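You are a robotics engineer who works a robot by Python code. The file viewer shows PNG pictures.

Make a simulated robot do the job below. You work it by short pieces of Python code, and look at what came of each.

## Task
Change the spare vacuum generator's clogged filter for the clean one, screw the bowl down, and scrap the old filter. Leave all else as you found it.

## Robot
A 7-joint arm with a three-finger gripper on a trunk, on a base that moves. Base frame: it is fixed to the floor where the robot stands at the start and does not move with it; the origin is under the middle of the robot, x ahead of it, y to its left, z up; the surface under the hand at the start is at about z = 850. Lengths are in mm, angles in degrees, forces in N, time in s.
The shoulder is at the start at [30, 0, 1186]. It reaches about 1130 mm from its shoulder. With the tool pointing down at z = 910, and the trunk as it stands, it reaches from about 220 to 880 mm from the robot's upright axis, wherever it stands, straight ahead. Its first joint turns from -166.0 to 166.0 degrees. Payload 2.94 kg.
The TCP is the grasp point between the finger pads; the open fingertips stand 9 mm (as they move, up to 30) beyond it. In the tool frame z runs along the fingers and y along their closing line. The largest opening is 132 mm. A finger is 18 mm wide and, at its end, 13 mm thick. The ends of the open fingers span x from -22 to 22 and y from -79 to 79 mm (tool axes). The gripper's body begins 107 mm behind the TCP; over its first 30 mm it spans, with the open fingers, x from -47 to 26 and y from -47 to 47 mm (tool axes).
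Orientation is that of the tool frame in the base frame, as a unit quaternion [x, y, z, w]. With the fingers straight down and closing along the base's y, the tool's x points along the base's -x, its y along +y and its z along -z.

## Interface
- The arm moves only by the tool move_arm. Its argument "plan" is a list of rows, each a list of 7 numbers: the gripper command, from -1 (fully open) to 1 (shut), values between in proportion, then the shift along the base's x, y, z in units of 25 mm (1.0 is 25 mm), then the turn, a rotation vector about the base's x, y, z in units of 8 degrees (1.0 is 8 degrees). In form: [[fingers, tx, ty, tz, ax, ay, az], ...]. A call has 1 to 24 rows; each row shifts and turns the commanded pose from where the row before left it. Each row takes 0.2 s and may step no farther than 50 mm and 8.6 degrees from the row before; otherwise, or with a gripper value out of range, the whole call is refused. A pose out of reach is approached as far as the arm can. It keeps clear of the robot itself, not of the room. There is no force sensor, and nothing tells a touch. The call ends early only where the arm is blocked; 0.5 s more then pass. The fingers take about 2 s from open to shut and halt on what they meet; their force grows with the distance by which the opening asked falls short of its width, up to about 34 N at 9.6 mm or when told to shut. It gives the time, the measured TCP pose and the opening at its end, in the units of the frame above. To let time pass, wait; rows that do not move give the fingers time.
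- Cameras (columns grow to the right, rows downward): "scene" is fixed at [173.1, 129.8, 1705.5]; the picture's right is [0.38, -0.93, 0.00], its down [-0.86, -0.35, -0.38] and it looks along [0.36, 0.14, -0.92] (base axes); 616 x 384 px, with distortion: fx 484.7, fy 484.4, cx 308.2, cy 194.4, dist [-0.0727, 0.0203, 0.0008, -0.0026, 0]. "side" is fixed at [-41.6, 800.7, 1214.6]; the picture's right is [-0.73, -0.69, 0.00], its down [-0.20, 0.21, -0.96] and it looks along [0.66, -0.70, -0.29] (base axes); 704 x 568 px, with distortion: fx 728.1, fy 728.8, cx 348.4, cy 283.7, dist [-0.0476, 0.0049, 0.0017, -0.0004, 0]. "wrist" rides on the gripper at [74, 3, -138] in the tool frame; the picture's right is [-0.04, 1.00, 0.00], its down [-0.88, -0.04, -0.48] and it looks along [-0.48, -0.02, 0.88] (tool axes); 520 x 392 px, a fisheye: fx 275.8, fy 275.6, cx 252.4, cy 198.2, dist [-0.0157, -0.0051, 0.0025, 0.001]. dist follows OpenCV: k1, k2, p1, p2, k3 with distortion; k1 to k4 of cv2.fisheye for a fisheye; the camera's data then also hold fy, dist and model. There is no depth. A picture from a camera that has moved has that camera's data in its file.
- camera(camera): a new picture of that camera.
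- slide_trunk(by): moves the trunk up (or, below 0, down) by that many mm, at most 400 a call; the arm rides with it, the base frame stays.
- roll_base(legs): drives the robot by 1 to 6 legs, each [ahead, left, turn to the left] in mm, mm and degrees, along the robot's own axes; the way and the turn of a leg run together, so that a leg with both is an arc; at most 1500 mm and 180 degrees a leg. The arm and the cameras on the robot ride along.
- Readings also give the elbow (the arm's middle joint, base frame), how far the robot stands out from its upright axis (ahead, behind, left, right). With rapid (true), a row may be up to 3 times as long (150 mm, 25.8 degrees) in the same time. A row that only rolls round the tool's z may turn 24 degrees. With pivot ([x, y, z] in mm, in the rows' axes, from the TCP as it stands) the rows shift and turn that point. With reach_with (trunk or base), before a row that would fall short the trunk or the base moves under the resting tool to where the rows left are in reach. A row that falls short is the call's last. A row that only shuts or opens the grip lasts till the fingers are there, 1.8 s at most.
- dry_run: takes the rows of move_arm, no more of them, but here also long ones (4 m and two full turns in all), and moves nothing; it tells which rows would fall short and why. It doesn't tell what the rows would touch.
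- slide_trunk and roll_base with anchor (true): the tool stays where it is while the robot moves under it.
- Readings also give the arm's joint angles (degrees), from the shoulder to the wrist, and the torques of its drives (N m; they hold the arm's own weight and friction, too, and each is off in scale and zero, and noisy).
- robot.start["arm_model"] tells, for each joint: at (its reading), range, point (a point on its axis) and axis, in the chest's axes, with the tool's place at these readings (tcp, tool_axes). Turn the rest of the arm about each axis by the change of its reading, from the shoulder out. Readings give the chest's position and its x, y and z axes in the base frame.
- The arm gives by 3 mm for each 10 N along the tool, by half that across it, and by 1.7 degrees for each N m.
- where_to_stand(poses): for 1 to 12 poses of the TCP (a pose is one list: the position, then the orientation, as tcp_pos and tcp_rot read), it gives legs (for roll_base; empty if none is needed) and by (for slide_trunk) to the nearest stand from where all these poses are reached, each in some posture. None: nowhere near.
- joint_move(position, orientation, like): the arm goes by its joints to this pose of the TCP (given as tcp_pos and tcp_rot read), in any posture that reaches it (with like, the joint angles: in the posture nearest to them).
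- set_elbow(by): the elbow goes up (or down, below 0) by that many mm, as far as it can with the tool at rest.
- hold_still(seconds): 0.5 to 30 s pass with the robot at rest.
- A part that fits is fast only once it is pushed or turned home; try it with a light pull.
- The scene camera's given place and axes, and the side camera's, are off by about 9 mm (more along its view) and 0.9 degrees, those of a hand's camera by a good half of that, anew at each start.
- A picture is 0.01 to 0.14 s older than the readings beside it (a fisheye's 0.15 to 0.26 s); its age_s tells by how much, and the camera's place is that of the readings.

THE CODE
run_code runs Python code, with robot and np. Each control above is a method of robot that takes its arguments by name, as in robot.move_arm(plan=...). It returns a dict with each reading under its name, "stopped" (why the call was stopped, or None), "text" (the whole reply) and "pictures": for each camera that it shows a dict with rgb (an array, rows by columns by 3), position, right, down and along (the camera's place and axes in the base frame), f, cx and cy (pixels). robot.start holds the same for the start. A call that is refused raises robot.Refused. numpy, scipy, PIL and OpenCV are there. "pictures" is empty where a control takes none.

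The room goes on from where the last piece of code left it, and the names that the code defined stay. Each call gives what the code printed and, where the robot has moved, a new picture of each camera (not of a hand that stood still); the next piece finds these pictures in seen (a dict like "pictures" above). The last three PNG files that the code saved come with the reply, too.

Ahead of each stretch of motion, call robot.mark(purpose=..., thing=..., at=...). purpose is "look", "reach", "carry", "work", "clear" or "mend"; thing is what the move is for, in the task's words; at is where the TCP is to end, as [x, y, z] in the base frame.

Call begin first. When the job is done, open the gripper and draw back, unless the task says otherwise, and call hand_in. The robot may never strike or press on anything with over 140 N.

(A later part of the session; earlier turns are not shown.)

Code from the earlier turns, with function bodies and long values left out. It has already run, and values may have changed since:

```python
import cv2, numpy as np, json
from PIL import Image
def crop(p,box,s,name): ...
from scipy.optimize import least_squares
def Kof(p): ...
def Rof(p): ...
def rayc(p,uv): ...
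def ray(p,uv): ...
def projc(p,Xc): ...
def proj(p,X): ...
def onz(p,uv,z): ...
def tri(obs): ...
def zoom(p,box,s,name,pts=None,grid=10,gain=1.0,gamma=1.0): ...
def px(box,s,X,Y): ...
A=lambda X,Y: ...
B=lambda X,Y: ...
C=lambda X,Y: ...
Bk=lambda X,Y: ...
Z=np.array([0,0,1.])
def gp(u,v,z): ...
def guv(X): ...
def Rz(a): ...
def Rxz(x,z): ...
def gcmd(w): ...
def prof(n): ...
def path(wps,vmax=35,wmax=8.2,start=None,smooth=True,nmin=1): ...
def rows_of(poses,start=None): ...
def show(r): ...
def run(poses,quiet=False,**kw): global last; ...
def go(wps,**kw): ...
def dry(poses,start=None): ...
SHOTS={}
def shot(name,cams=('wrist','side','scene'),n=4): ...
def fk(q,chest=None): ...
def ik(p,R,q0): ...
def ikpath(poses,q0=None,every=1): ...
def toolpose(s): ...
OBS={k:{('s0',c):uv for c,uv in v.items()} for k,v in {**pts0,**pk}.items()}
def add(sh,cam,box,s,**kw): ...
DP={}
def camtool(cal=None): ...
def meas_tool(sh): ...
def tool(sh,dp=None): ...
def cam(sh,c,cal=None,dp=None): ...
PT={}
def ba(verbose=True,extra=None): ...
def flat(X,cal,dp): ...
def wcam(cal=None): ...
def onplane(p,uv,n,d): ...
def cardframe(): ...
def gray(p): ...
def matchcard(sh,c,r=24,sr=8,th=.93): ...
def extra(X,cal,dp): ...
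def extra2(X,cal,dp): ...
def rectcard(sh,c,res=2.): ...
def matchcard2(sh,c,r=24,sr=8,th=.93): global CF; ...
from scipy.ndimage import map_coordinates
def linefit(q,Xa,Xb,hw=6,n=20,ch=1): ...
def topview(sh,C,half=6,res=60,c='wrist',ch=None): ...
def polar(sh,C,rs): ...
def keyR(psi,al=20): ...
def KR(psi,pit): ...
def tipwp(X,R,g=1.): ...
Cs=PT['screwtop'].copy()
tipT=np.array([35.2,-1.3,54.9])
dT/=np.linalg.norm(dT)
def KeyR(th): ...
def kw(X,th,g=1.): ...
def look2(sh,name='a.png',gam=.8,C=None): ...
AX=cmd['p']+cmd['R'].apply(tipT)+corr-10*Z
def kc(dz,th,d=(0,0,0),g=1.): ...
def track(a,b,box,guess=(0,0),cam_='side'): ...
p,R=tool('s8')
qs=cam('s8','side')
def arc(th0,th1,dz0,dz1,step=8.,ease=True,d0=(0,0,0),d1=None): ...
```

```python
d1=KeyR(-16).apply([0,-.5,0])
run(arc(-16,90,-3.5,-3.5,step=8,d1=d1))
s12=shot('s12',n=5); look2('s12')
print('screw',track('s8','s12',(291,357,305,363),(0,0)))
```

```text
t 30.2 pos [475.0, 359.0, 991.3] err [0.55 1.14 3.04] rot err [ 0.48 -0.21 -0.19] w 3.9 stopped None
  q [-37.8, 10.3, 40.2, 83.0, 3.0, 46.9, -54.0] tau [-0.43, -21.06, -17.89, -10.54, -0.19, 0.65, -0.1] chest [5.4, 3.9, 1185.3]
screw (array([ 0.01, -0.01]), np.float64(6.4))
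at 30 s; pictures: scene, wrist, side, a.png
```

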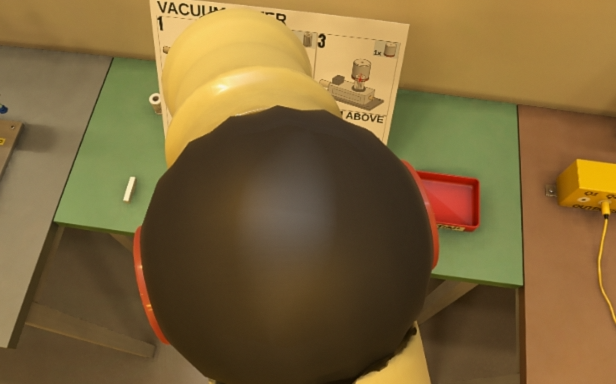

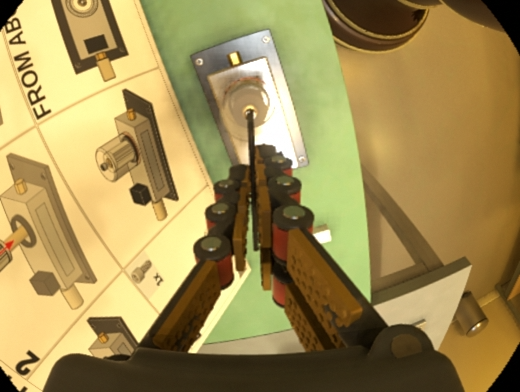

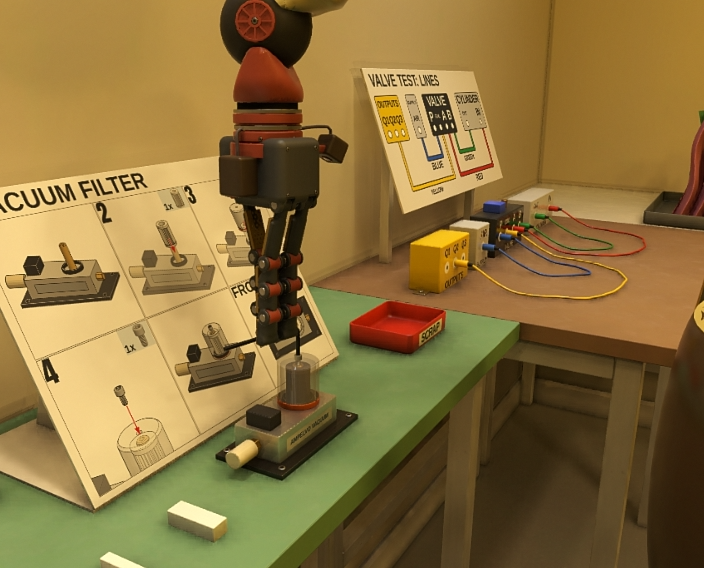

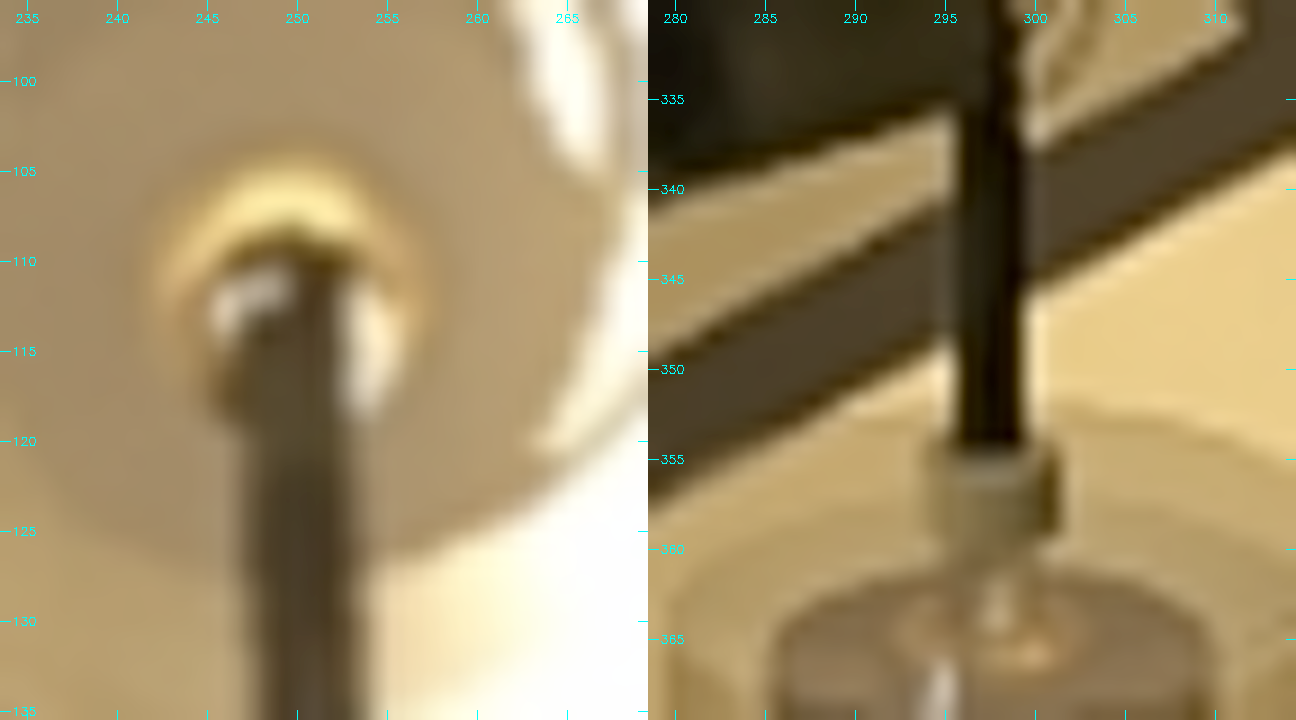

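```python
names=['s0','s8','s9','s10','s11','s12']
Image.fromarray(np.hstack([zoom(SHOTS[s]['side'],(290,349,306,370),16,None,grid=5,gamma=.8) for s in names])).save('a.png')
for s in names:
    g=gray(SHOTS[s]['side']); print(s,np.round(g[351:364,294:302][:,[0,1,6,7]].T).astype(int).tolist())
print([ (s,matchcard2(s,'wrist')) for s in ('s9','s10','s11','s12')])
def pose_only(sh):
    """tool pose from the map points seen in this wrist picture"""
    ks=[k for k in OBS if (sh,'wrist') in OBS[k] and k in PT]; X=np.array([PT[k] for k in ks]); uv=np.array([OBS[k][(sh,'wrist')] for k in ks])
    f=lambda d:np.r_[((proj(cam(sh,'wrist',dp={sh:d}),X)-uv)/.25).ravel(),d/[.6,.6,.6,.15,.15,.15]]
    r=least_squares(f,np.zeros(6),loss='soft_l1',f_scale=2); DP[sh]=r.x
    return len(ks),np.sqrt(np.mean(r.fun[:-6]**2))*.25,np.sqrt(np.diag(np.linalg.inv(r.jac.T@r.jac)))[:3]
for s in ('s8','s9','s10','s11','s12'):
    o=pose_only(s);p,R=tool(s); print(s,o,'tip',p+R.apply(tipT)-Cs)
```

```text
s0 [[196, 171, 148, 140, 129, 132, 129, 127, 129, 139, 122, 92, 109], [193, 163, 147, 139, 113, 116, 109, 110, 111, 113, 103, 93, 99], [192, 167, 155, 103, 93, 93, 62, 61, 61, 87, 102, 93, 98], [192, 165, 153, 137, 101, 78, 63, 61, 73, 126, 124, 99, 106]]
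s8 [[211, 185, 161, 148, 129, 131, 128, 126, 129, 144, 126, 90, 106], [208, 176, 162, 136, 114, 113, 105, 107, 106, 112, 104, 93, 96], [206, 177, 166, 107, 89, 84, 59, 59, 57, 85, 101, 91, 96], [206, 175, 163, 143, 101, 76, 61, 62, 73, 130, 126, 95, 103]]
s9 [[217, 190, 165, 144, 122, 130, 127, 124, 127, 144, 126, 91, 106], [208, 179, 160, 102, 83, 109, 109, 108, 109, 113, 105, 91, 96], [214, 186, 170, 90, 70, 82, 69, 71, 69, 91, 100, 90, 93], [208, 178, 165, 138, 86, 80, 73, 71, 81, 132, 124, 94, 103]]
s10 [[217, 184, 166, 144, 125, 136, 133, 131, 132, 146, 126, 90, 106], [209, 180, 164, 112, 87, 113, 114, 114, 114, 117, 105, 91, 96], [211, 186, 169, 91, 69, 79, 65, 65, 63, 88, 101, 91, 96], [211, 182, 168, 141, 85, 72, 63, 63, 74, 129, 125, 94, 103]]
s11 [[198, 170, 155, 126, 104, 123, 122, 119, 123, 141, 123, 91, 104], [170, 160, 145, 62, 65, 103, 106, 105, 105, 113, 107, 91, 96], [192, 168, 154, 110, 111, 83, 61, 62, 60, 86, 102, 93, 93], [189, 163, 152, 133, 88, 60, 58, 58, 74, 134, 122, 95, 102]]
s12 [[204, 173, 158, 127, 115, 125, 124, 122, 127, 144, 120, 89, 107], [198, 172, 143, 87, 92, 106, 103, 103, 104, 114, 99, 87, 95], [203, 179, 153, 105, 100, 75, 58, 58, 64, 102, 99, 88, 94], [201, 173, 160, 126, 84, 59, 56, 55, 75, 145, 123, 94, 105]]
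[('s9', 15), ('s10', 19), ('s11', 8), ('s12', 4)]
s8 (21, np.float64(0.1457541350660971), array([0.17, 0.15, 0.17])) tip [-0.11 -0.22 10.63]
s9 (15, np.float64(0.08872668105242476), array([0.2 , 0.23, 0.32])) tip [ 0.5  -0.15 -2.03]
s10 (19, np.float64(0.08406838954681953), array([0.16, 0.2 , 0.27])) tip [ 0.1  -0.32 -2.76]
s11 (8, np.float64(0.09720826228051344), array([0.23, 0.28, 0.3 ])) tip [ 0.98  0.04 -2.98]
s12 (4, np.float64(0.16499712441019165), array([0.31, 0.46, 0.42])) tip [ 1.2  -0.72 -2.39]
at 30 s; pictures: a.png
```

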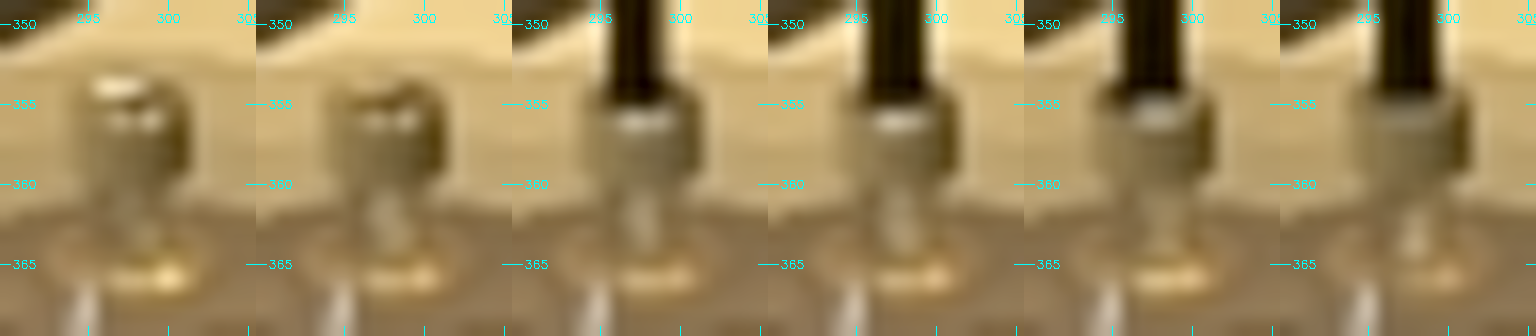

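```python
d2=np.array([-.8,-.1,0])
run(arc(90,196,-3.5,-3.2,step=8,d0=d1,d1=d2))
s13=shot('s13',n=7); look2('s13')
names=['s8','s9','s11','s12','s13']
Image.fromarray(np.hstack([zoom(SHOTS[s]['side'],(290,349,306,370),18,None,grid=5,gamma=.8) for s in names])).save('b.png')
for s in names:
    g=gray(SHOTS[s]['side']); print(s,np.round(g[351:364,294:302][:,[0,1,6,7]].T).astype(int).tolist())
s='s13';print(matchcard2(s,'wrist'));o=pose_only(s);p,R=tool(s); print(s,o,'tip',p+R.apply(tipT)-Cs)
```

```text
t 33.9 pos [440.5, 316.1, 990.8] err [0.23 1.12 2.23] rot err [-0.11 -0.04 -0.14] w 3.9 stopped None
  q [-38.2, 4.2, 41.9, 90.6, -1.9, 44.7, -156.4] tau [1.22, -18.22, -17.93, -11.67, -0.32, -0.02, -0.03] chest [4.9, 3.5, 1185.3]
s8 [[211, 185, 161, 148, 129, 131, 128, 126, 129, 144, 126, 90, 106], [208, 176, 162, 136, 114, 113, 105, 107, 106, 112, 104, 93, 96], [206, 177, 166, 107, 89, 84, 59, 59, 57, 85, 101, 91, 96], [206, 175, 163, 143, 101, 76, 61, 62, 73, 130, 126, 95, 103]]
s9 [[217, 190, 165, 144, 122, 130, 127, 124, 127, 144, 126, 91, 106], [208, 179, 160, 102, 83, 109, 109, 108, 109, 113, 105, 91, 96], [214, 186, 170, 90, 70, 82, 69, 71, 69, 91, 100, 90, 93], [208, 178, 165, 138, 86, 80, 73, 71, 81, 132, 124, 94, 103]]
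s11 [[198, 170, 155, 126, 104, 123, 122, 119, 123, 141, 123, 91, 104], [170, 160, 145, 62, 65, 103, 106, 105, 105, 113, 107, 91, 96], [192, 168, 154, 110, 111, 83, 61, 62, 60, 86, 102, 93, 93], [189, 163, 152, 133, 88, 60, 58, 58, 74, 134, 122, 95, 102]]
s12 [[204, 173, 158, 127, 115, 125, 124, 122, 127, 144, 120, 89, 107], [198, 172, 143, 87, 92, 106, 103, 103, 104, 114, 99, 87, 95], [203, 179, 153, 105, 100, 75, 58, 58, 64, 102, 99, 88, 94], [201, 173, 160, 126, 84, 59, 56, 55, 75, 145, 123, 94, 105]]
s13 [[214, 184, 164, 112, 127, 138, 135, 133, 139, 153, 127, 92, 107], [222, 193, 150, 70, 109, 120, 117, 116, 117, 118, 98, 88, 97], [212, 185, 153, 72, 73, 65, 59, 58, 68, 113, 101, 89, 93], [207, 179, 163, 90, 74, 65, 60, 57, 85, 158, 125, 93, 104]]
1
s13 (1, np.float64(0.05405910374093466), array([0.46, 0.51, 0.56])) tip [-0.25  0.73 -2.81]
at 34 s; pictures: scene, wrist, side, a.png, b.png
```

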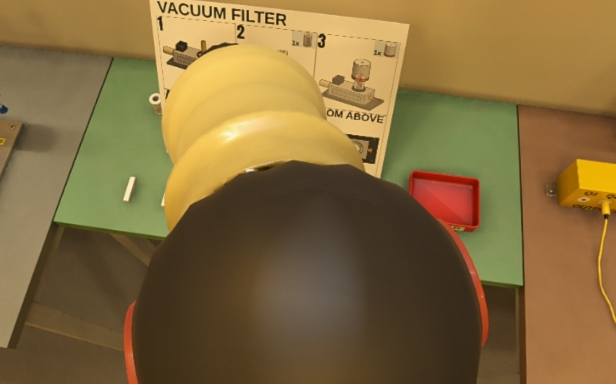

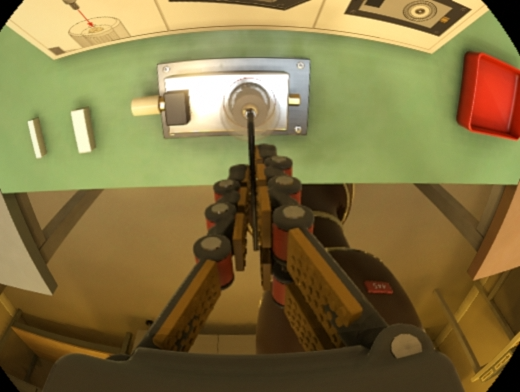

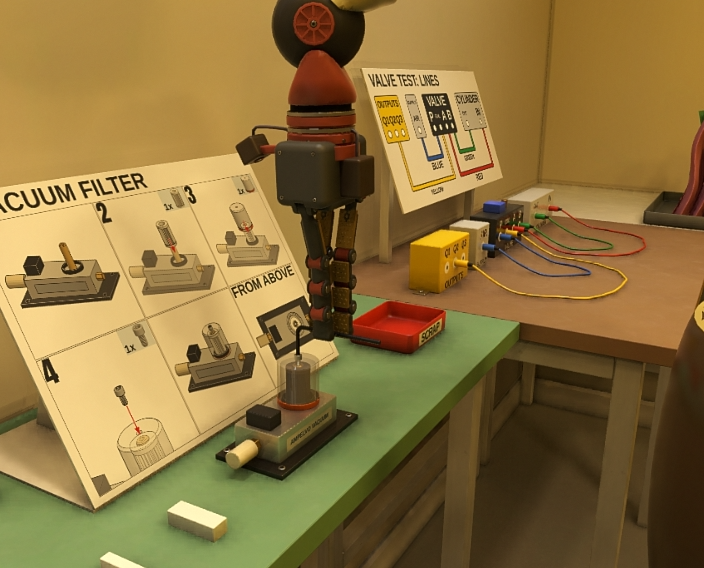

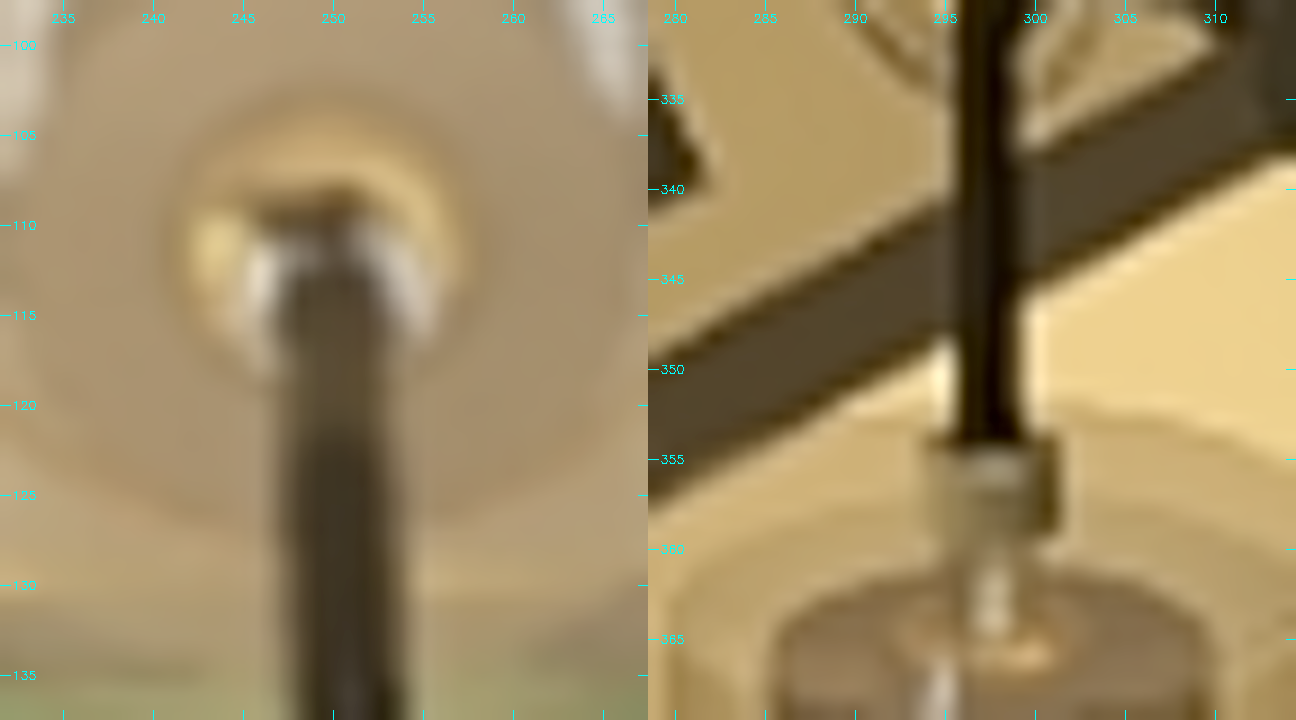

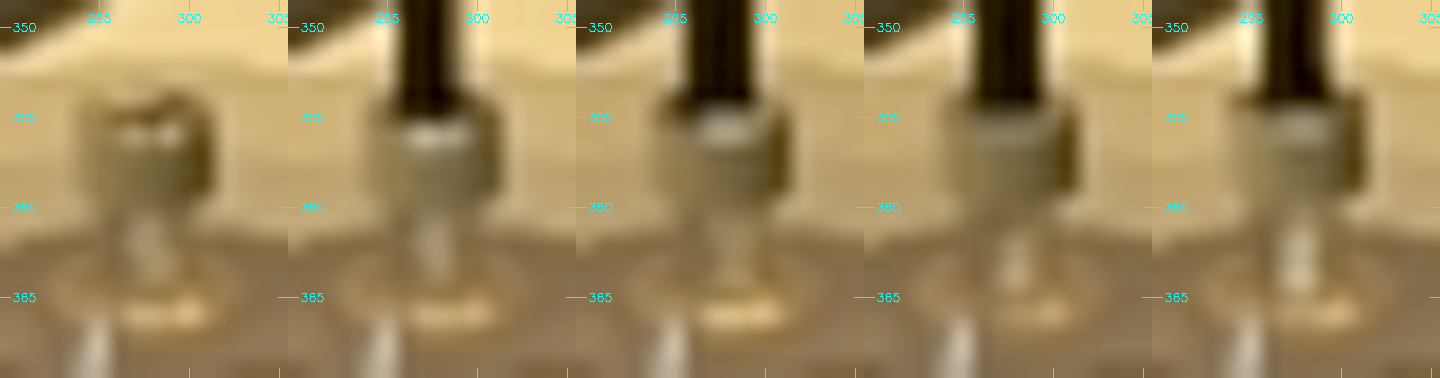

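```python
def swing(th0,th1,dz0,top,dA,dB,hov=4.):
    """lift out of the socket, swing back, end hovering"""
    sg=np.sign(th1-th0)
    up=[kc(dz0+1.0,th0+sg*3,dA),kc(top+1.5,th0+sg*6,dA),kc(top+5,th0+sg*10,dA),kc(top+7,th0+sg*18,dA)]
    a=arc(th0+sg*18,th1,top+7,top+7,step=18,d0=dA,d1=dB)
    a[-2]=(a[-2][0]-.4*(7-hov)*Z,a[-2][1],1.); a[-1]=(a[-1][0]-(7-hov)*Z,a[-1][1],1.)
    return up+a
top=0.55
ps=swing(196,-116,-3.2,top,d2,np.zeros(3)); print(len(ps))
run(ps,rapid=True)
h1=shot('h1',n=7); look2('h1')
s='h1';print(matchcard2(s,'wrist'));o=pose_only(s);p,R=tool(s); print(s,o,'tip',p+R.apply(tipT)-Cs)
```

```text
23
t 39.2 pos [459.4, 294.1, 998.7] err [0.7  0.61 2.38] rot err [-0.33  0.11  0.25] w 3.9 stopped None
  q [-35.6, 2.1, 43.5, 90.1, -3.3, 44.2, 153.7] tau [0.29, -18.76, -19.45, -11.46, -0.14, 0.1, -0.13] chest [5.3, 3.4, 1185.2]
12
h1 (12, np.float64(0.0874062419036094), array([0.29, 0.27, 0.42])) tip [0.95 0.09 4.26]
at 39 s; pictures: scene, wrist, side, a.png
```

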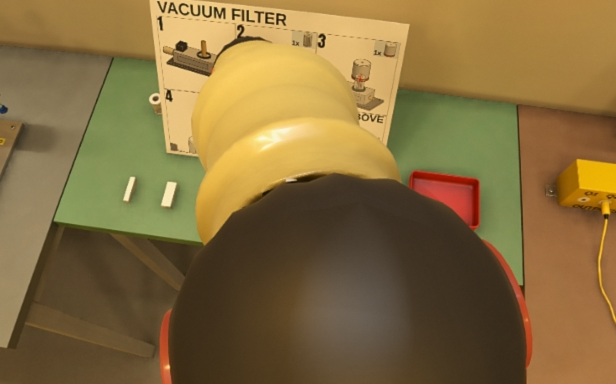

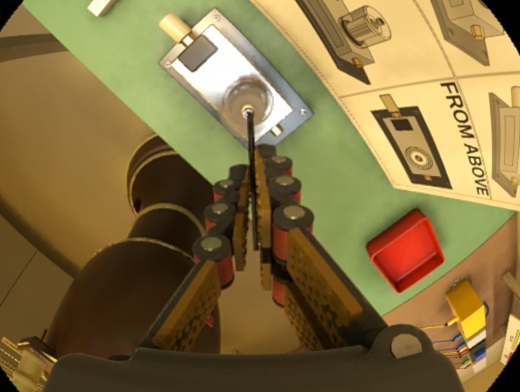

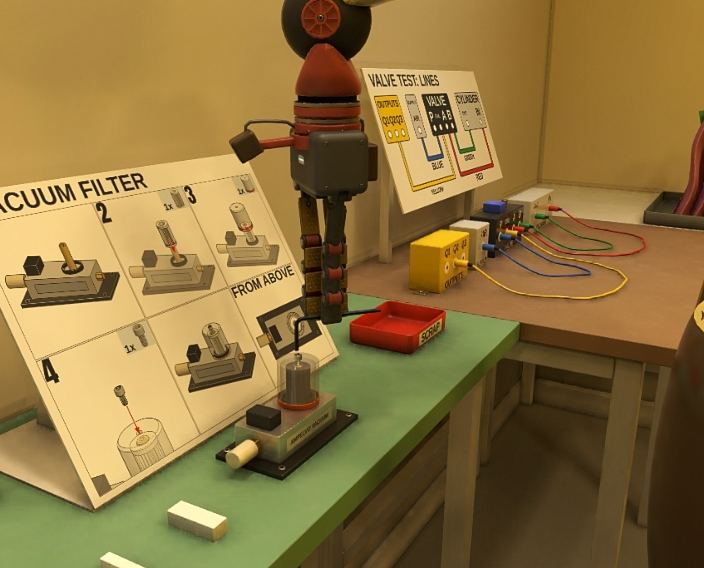

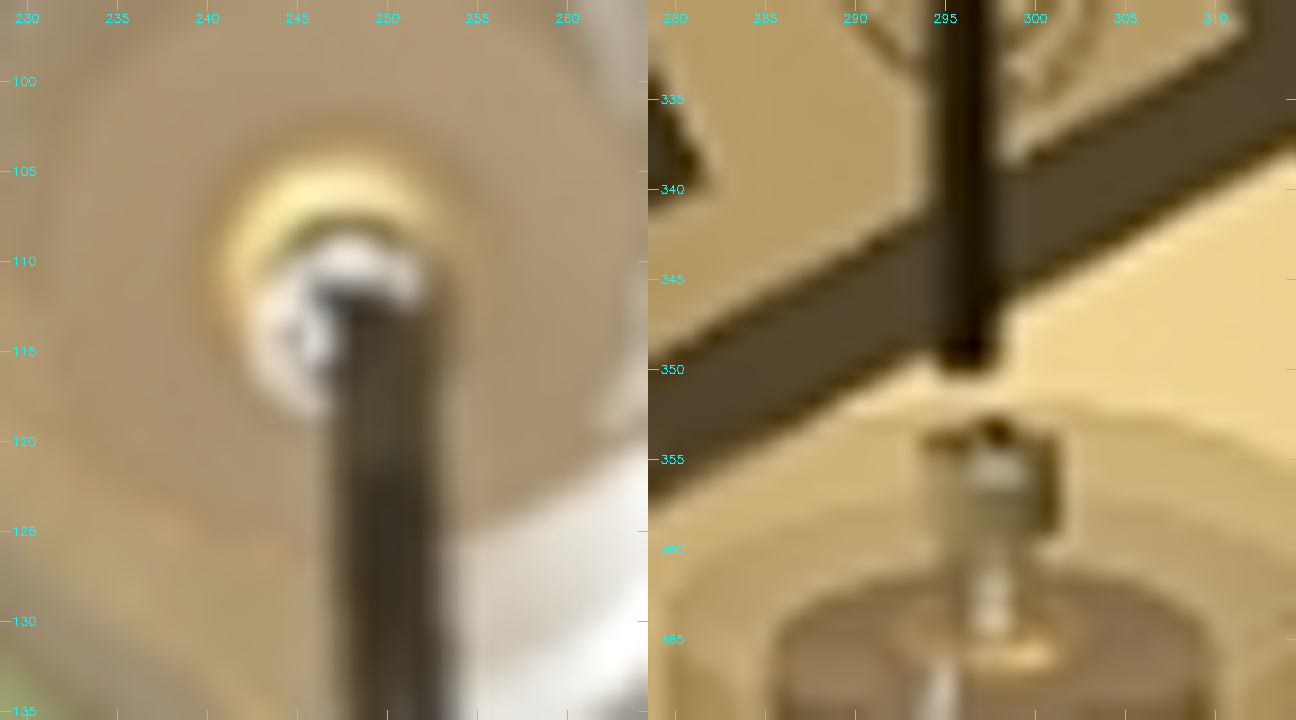

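```python
def rodx(im,y0,y1,xc,hw=5):
    out=[]
    for y in range(y0,y1):
        xs=np.arange(int(round(xc))-hw,int(round(xc))+hw+1); pr=im[y,xs]; k=pr.argmin(); lo=np.sort(pr)[:3].mean()
        l=k
        while l>0 and pr[l]<(pr[:2].mean()+lo)/2: l-=1
        r=k
        while r<len(pr)-1 and pr[r]<(pr[-2:].mean()+lo)/2: r+=1
        tl=(pr[:2].mean()+lo)/2; tr=(pr[-2:].mean()+lo)/2
        xl=xs[l]+(pr[l]-tl)/(pr[l]-pr[l+1]); xr=xs[r]-(pr[r]-tr)/(pr[r]-pr[r-1]); out.append(((xl+xr)/2,xr-xl))
    return np.median(out,0)
for s in ('s7','s8','s9','s11','s12','s13','h1'):
    g=gray(SHOTS[s]['wrist']); print(s,'wrist',rodx(g,119,122,249.5,6),rodx(g,132,138,250.5,6),'side',rodx(gray(SHOTS[s]['side']),348,350,297,4) if s not in('s7','s8') else '')
Image.fromarray(np.hstack([zoom(SHOTS[s]['wrist'],(244,236,266,258),16,None,grid=5,gamma=.7) for s in ('s7','s8','s13','h1')])).save('a.png')
Image.fromarray(np.hstack([zoom(SHOTS[s]['side'],(285,290,385,360),8,None,gamma=.7) for s in ('s8','h1')])).save('b.png')
p,R=tool('h1');qs=cam('h1','side');print(proj(qs,[p+R.apply(tipT),p+R.apply(tipT-22*dT),p+R.apply([-59,-.5,23])]),proj(cam('h1','wrist'),Cs+.55*Z))
p,R=tool('s8');print(proj(qs,[p+R.apply(tipT),p+R.apply(tipT-22*dT),p+R.apply([-59,-.5,23])]),proj(cam('s8','wrist'),Cs))
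```

```text
s7 wrist [249.77   5.92] [250.76   6.39] side 
s8 wrist [249.85   5.94] [250.71   5.99] side 
s9 wrist [249.79   6.  ] [250.79   6.38] side [297.39   3.31]
s11 wrist [249.43   5.94] [250.76   6.49] side [297.61   3.64]
s12 wrist [250.02   6.08] [250.8    6.32] side [297.64   3.56]
s13 wrist [250.12   5.94] [250.79   6.34] side [297.55   3.45]
h1 wrist [249.88   6.07] [250.69   6.42] side [296.44   3.57]
[[296.77 350.96]
 [296.35 330.85]
 [380.66 309.94]] [247.86 114.08]
[[297.64 345.35]
 [297.3  325.15]
 [375.3  300.71]] [248.86 111.05]
at 39 s; pictures: a.png, b.png
```

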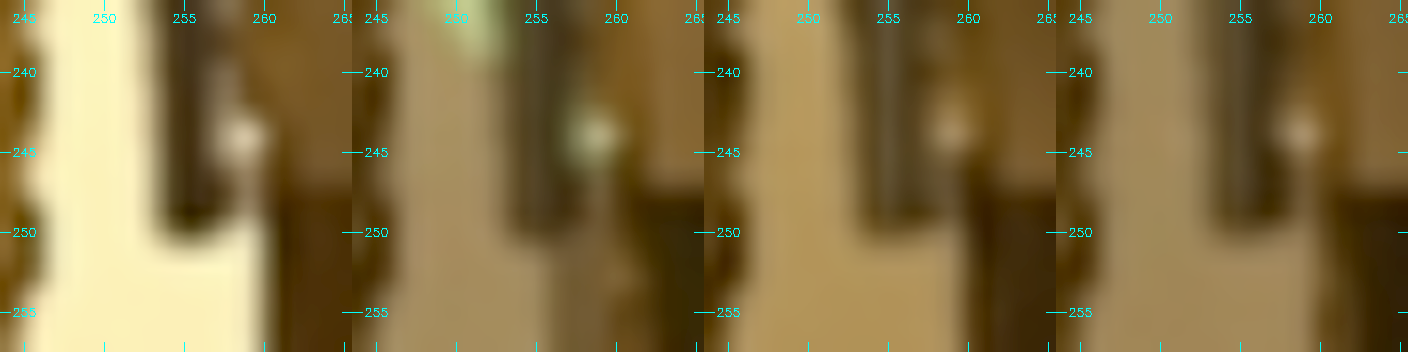

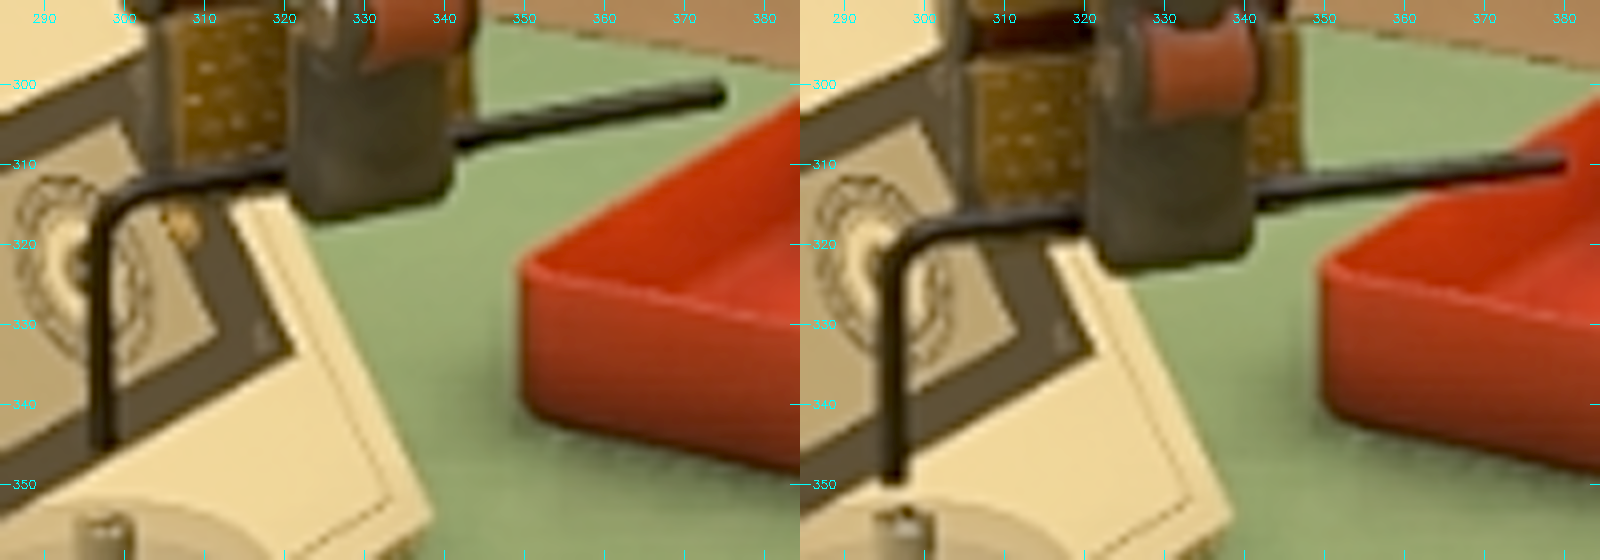

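```python
AX=AX+[-1.1,-.2,0]
go([kc(top+1.5,-116),kc(top-3.3,-116)],vmax=[2,2])
i1=shot('i1',n=5); look2('i1')
def longy(s,x0=305,x1=318,yc=322):
    g=gray(SHOTS[s]['side']); return rodx(g.T,x0,x1,yc,5)
print(track('h1','i1',(310,262,335,300),(0,6.8)))
p,R=tool('h1');print(proj(qs,p-7.3*Z)-proj(qs,p))
print(track('h1','i1',(293,315,304,326),(0,6.8)),rodx(gray(i1['side']),348,350,297,4))
```

```text
t 40.4 pos [458.7, 293.2, 991.3] err [ 1.1  -0.09  2.28] rot err [-0.31 -0.15  0.31] w 3.9 stopped None
  q [-35.7, 2.4, 43.9, 90.4, -3.5, 43.2, 153.9] tau [1.82, -19.03, -18.34, -11.85, -0.25, -0.44, -0.08] chest [5.2, 3.4, 1185.3]
(array([1.52, 7.22]), np.float64(4.7))
[-0.02  6.79]
(array([0.94, 8.27]), np.float64(42.3)) [297.59   3.66]
at 40 s; pictures: scene, wrist, side, a.png
```

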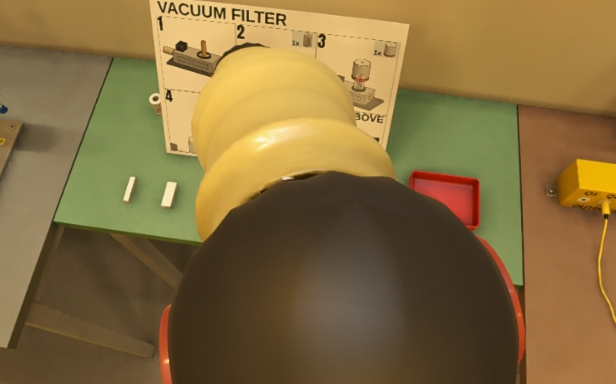

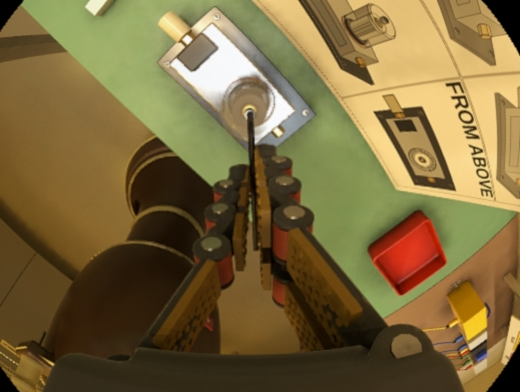

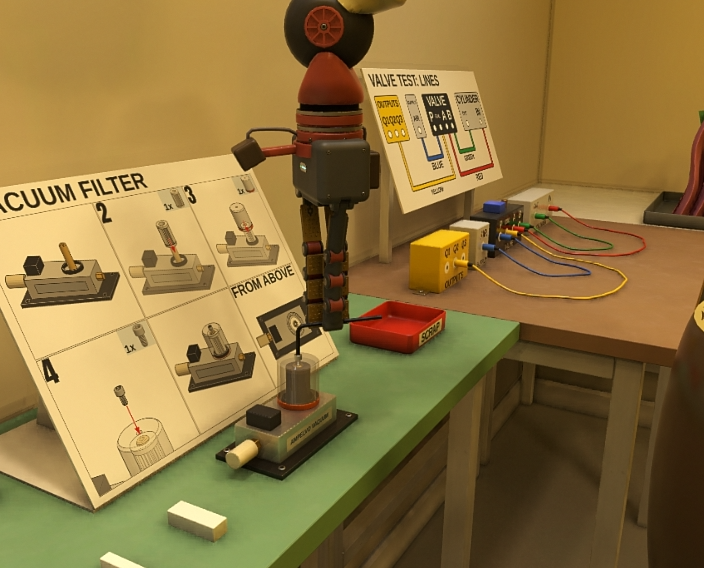

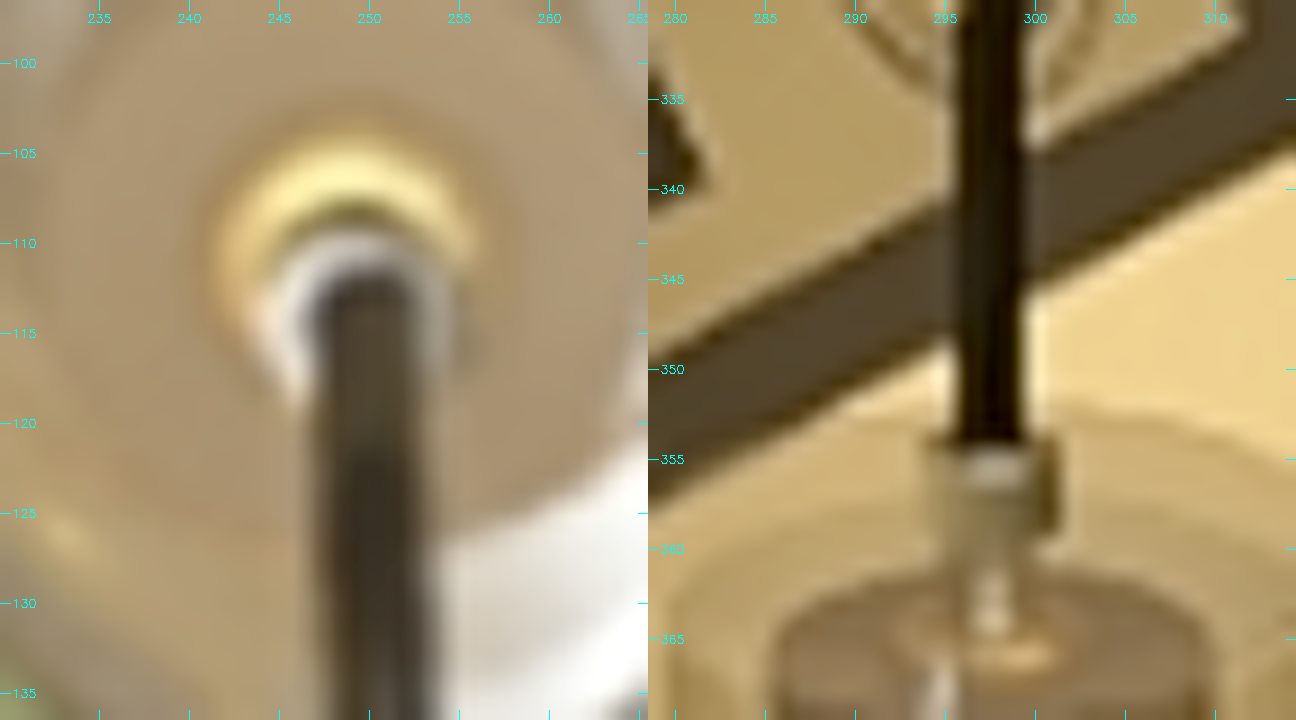

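```python
Z3=np.zeros(3)
def headrise(s,ref='s9'):
    # vertical shift of the head's dark right flank in the side picture (mm)
    def cen(s):
        g=gray(SHOTS[s]['side']); col=g[340:361,300:302].mean(1); bg=g[340:361,303:305].mean(1)
        return col,bg
    return [np.round(a).astype(int).tolist() for a in cen(s)[:1]]
def keyheight(s):
    # z of the key's long arm near the bend, from the side picture, for a hand at about -116 deg
    g=gray(SHOTS[s]['side']); p,R=tool(s); uv=proj(qs,p+R.apply([-45,-.4,22.7]))
    x=int(uv[0]); y=rodx(g.T,x-3,x+3,uv[1],5)[0]
    return y
run(arc(-116,196,top-3.3,top-3.3+.67,step=8.3))
e2=shot('e2',n=5); top+=.67
run(swing(196,-116,top-3.3,top,Z3,Z3),rapid=True)
h2=shot('h2',n=5); look2('h2'); look2('e2','b.png')
print(rodx(gray(h2['side']),347,349,297,4))
```

```text
t 49.1 pos [440.3, 315.4, 991.8] err [0.33 0.52 2.11] rot err [ 0.02 -0.13  0.08] w 3.9 stopped None
  q [-38.1, 4.1, 41.8, 90.8, -1.8, 44.6, -156.6] tau [0.34, -19.49, -17.44, -10.23, -0.47, 0.07, -0.02] chest [3.1, 4.0, 1184.7]
t 54.1 pos [456.9, 294.5, 997.4] err [-0.7   1.21  0.41] rot err [-0.36 -0.05  0.15] w 3.9 stopped None
  q [-35.7, 3.9, 40.0, 92.9, -3.4, 43.1, 153.9] tau [0.0, -20.52, -18.52, -12.06, -0.06, -0.15, -0.24] chest [3.6, 4.0, 1184.6]
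[297.79   3.5 ]
at 54 s; pictures: scene, wrist, side, a.png, b.png
```

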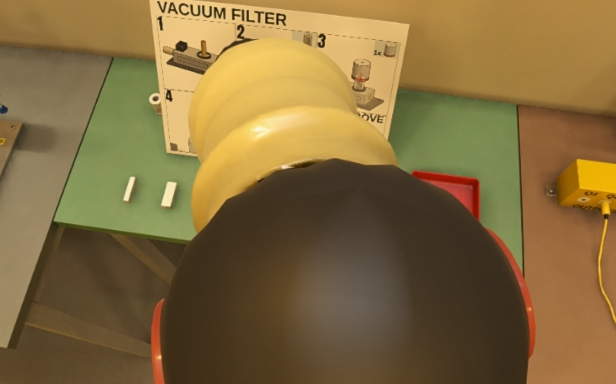

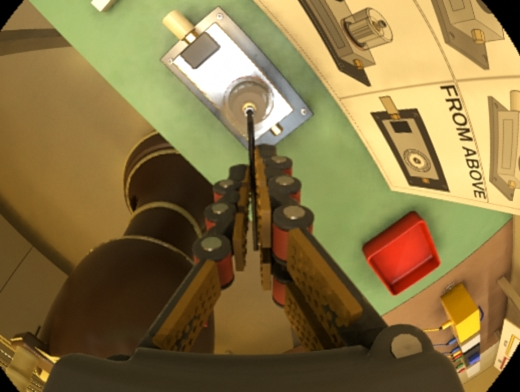

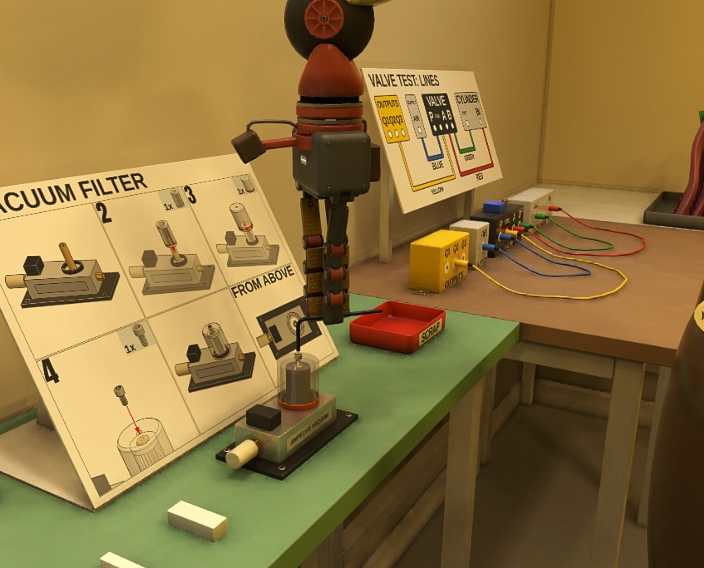

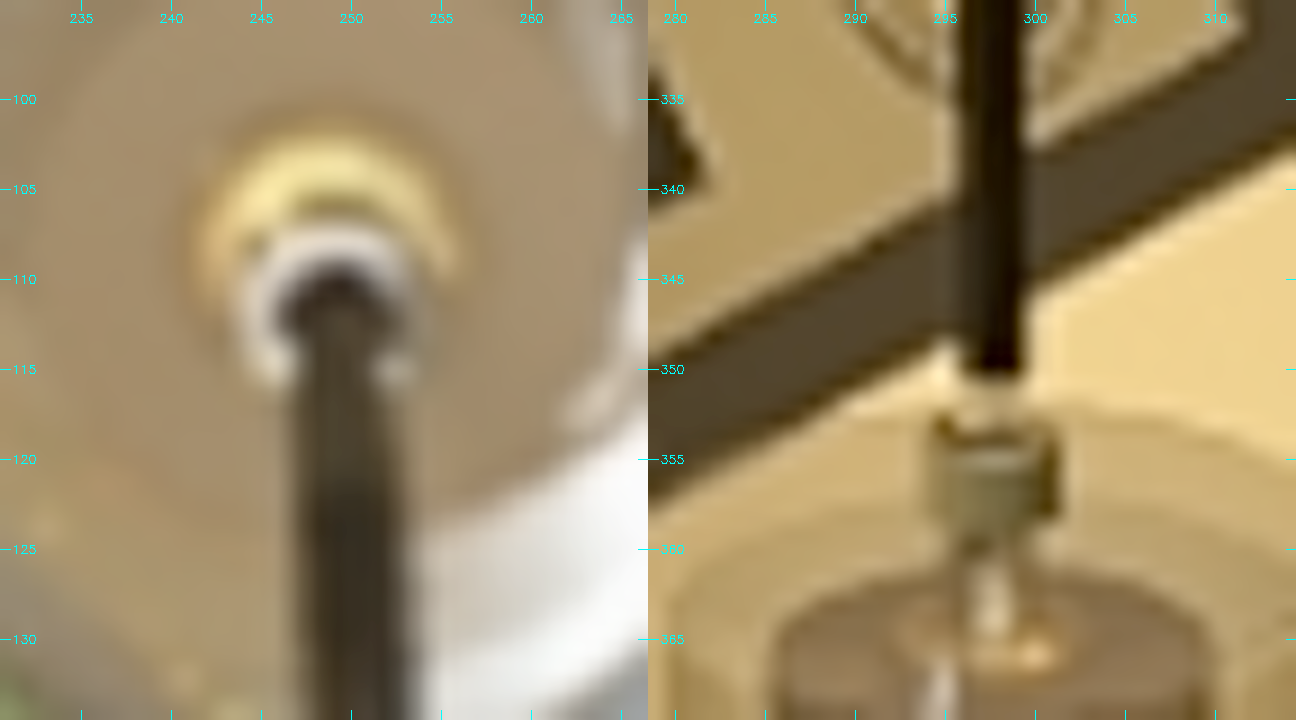

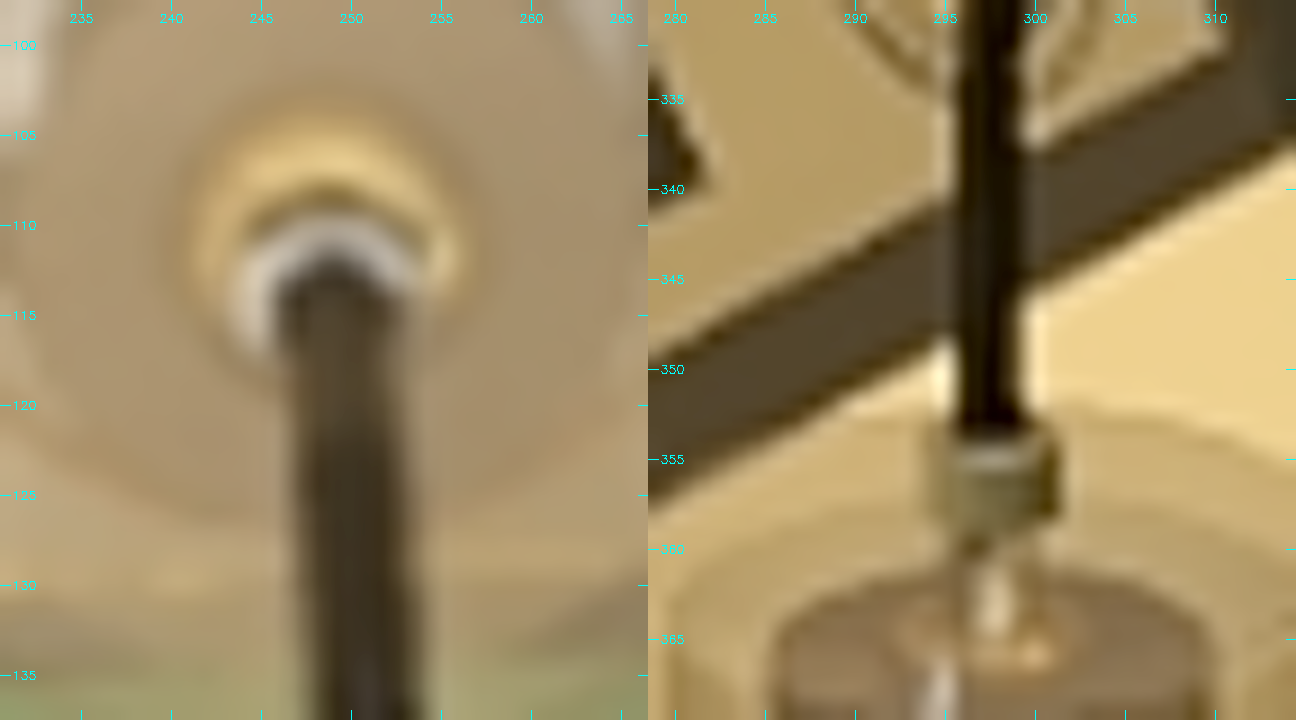

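```python
from scipy.ndimage import gaussian_filter
ZF=927.
def axis_in_tool(sh,ref,zf=None):
    """offset (base xy) of the hand in sh relative to where it stood in ref, at the screw axis, from the wrist pictures"""
    zf=zf or ZF
    C=np.array([Cs[0],Cs[1],zf]); qa=cam(ref,'wrist');qb=cam(sh,'wrist'); pa,Ra=tool(ref); pb,Rb=tool(sh)
    s=np.arange(-16,16.01,.5);a,b=np.meshgrid(s,s);r=np.hypot(a,b); xd=Ra.apply([1,0,0]);yd=Ra.apply([0,1,0])
    al=a*xd[0]+b*xd[1]; la=a*yd[0]+b*yd[1]
    m=(r>4.5)&(r<15)&~((al<2)&(abs(la)<7))
    X=C+np.c_[a[m],b[m],0*a[m]]
    def samp(q,X):
        uv=proj(q,X); return np.stack([map_coordinates(q['f32'][...,k],[uv[:,1],uv[:,0]],order=1) for k in range(3)],1)
    T=samp(qa,X)
    def f(d):
        I=samp(qb,X+[d[0],d[1],0]); return (I*d[2]-T).ravel()
    best=min(((np.abs(f([x,y,1])).mean(),x,y) for x in np.arange(-3,3.1,.5) for y in np.arange(-3,3.1,.5)))
    r_=least_squares(f,[best[1],best[2],1],loss='soft_l1',f_scale=4,diff_step=None,jac='3-point')
    d=r_.x[:2]
    return ((pb+Rb.apply(tipT))[:2]-d)-(pa+Ra.apply(tipT))[:2], np.abs(r_.fun).mean()
for s in ('h1','h2','s9','s8'): 
    e,res=axis_in_tool(s,'i1'); print(s,e,round(res,1),'side pred',e@qs['right'][:2]/1.03)
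def side_off(sh,y0):
    return (rodx(gray(SHOTS[sh]['side']),y0,y0+2,297,4)[0]-(297.6-.01*(354-y0)))*1.03
print(side_off('h1',347),side_off('h2',347),side_off('i1',348),side_off('s9',348))
Image.fromarray(np.hstack([zoom(SHOTS[s]['side'],(290,343,306,370),16,None,grid=5,gamma=.8) for s in ('s8','h1','h2')])).save('a.png')
```

```text
h1 [1.18 0.72] 2.8 side pred -1.31571616046737
h2 [-0.19 -0.34] 2.3 side pred 0.35952715749244246
s9 [0.91 0.03] 3.9 side pred -0.665176304965162
s8 [0.52 0.36] 3.2 side pred -0.6093333649631617
-1.0316830359041995 0.26849759761092 0.05447609563467779 -0.1568663382053586
at 54 s; pictures: a.png
```

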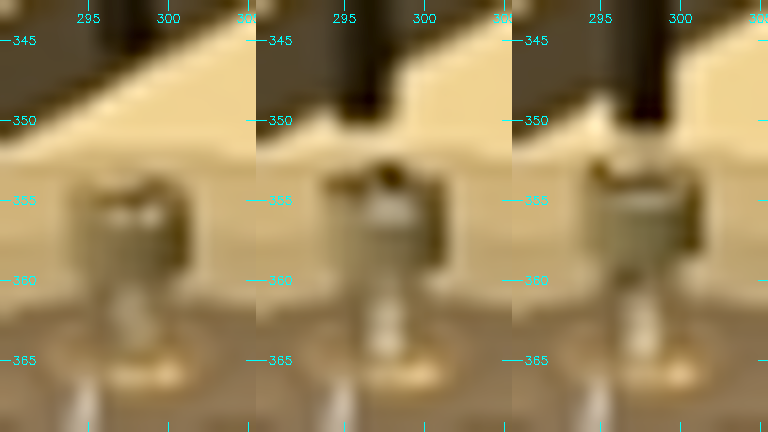

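```python
def bendy(sh,yc):
    return rodx(gray(SHOTS[sh]['side']).T,307,313,yc,5)[0]
def strip(names,name='b.png',y0=340):
    Image.fromarray(np.hstack([zoom(SHOTS[s]['side'],(290,y0,306,370),14,None,grid=5,gamma=.8) for s in names])).save(name)
def enter(h,i,ref,th,depth=3.3):
    global AX
    e,res=axis_in_tool(h,ref); so=side_off(h,int(354.9-(top+4)*.91-3)); print('offset',e,round(res,1),'side',round(so,2),'pred',round(e@qs['right'][:2],2))
    if np.linalg.norm(e)>2 or res>8: print('check by eye'); return False
    AX=AX-np.r_[e,0]*.85
    run([kc(top+2.3,th),kc(top+.6,th),kc(top-1.4,th),kc(top-depth,th)],quiet=True)
    shot(i,n=4); p,R=tool(h); uv=proj(qs,p+R.apply([0,0,-15])).astype(int)
    d,rs=track(h,i,(uv[0]-12,uv[1]-18,uv[0]+12,uv[1]+18),(0,6.7)); print('went down',d,rs,'then offset',axis_in_tool(i,ref)[0])
    return d[1]>6.0
def loosen(k,swingback=True,rise=.67):
    global top
    if not enter('h%d'%(k-1),'i%d'%(k-1),'i1',-116): print('NOT SEATED'); look2('i%d'%(k-1)) if 'i%d'%(k-1) in SHOTS else look2('h%d'%(k-1)); return
    r=run(arc(-116,196,top-3.3,top-3.3+rise,step=8.3)); top+=rise
    shot('e%d'%k,n=5)
    if swingback and not r['stopped']:
        run(swing(196,-116,top-3.3,top,Z3,Z3),rapid=True); shot('h%d'%k,n=5); look2('h%d'%k)
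    else: look2('e%d'%k)
loosen(3); strip(['s8','h1','h2','e3','h3'])
```

```text
offset [-0.19 -0.34] 2.3 side 0.27 pred 0.37
went down [0.02 3.53] 5.6 then offset [-0.14  1.2 ]
NOT SEATED
Traceback (most recent call last):
  File "code36", line 23, in <module>
    loosen(3); strip(['s8','h1','h2','e3','h3'])
               ~~~~~^^^^^^^^^^^^^^^^^^^^^^^^^^^^
  File "code36", line 5, in strip
    Image.fromarray(np.hstack([zoom(SHOTS[s]['side'],(290,y0,306,370),14,None,grid=5,gamma=.8) for s in names])).save(name)
                                    ~~~~~^^^
KeyError: 'e3'
at 55 s; pictures: scene, wrist, side, a.png
```

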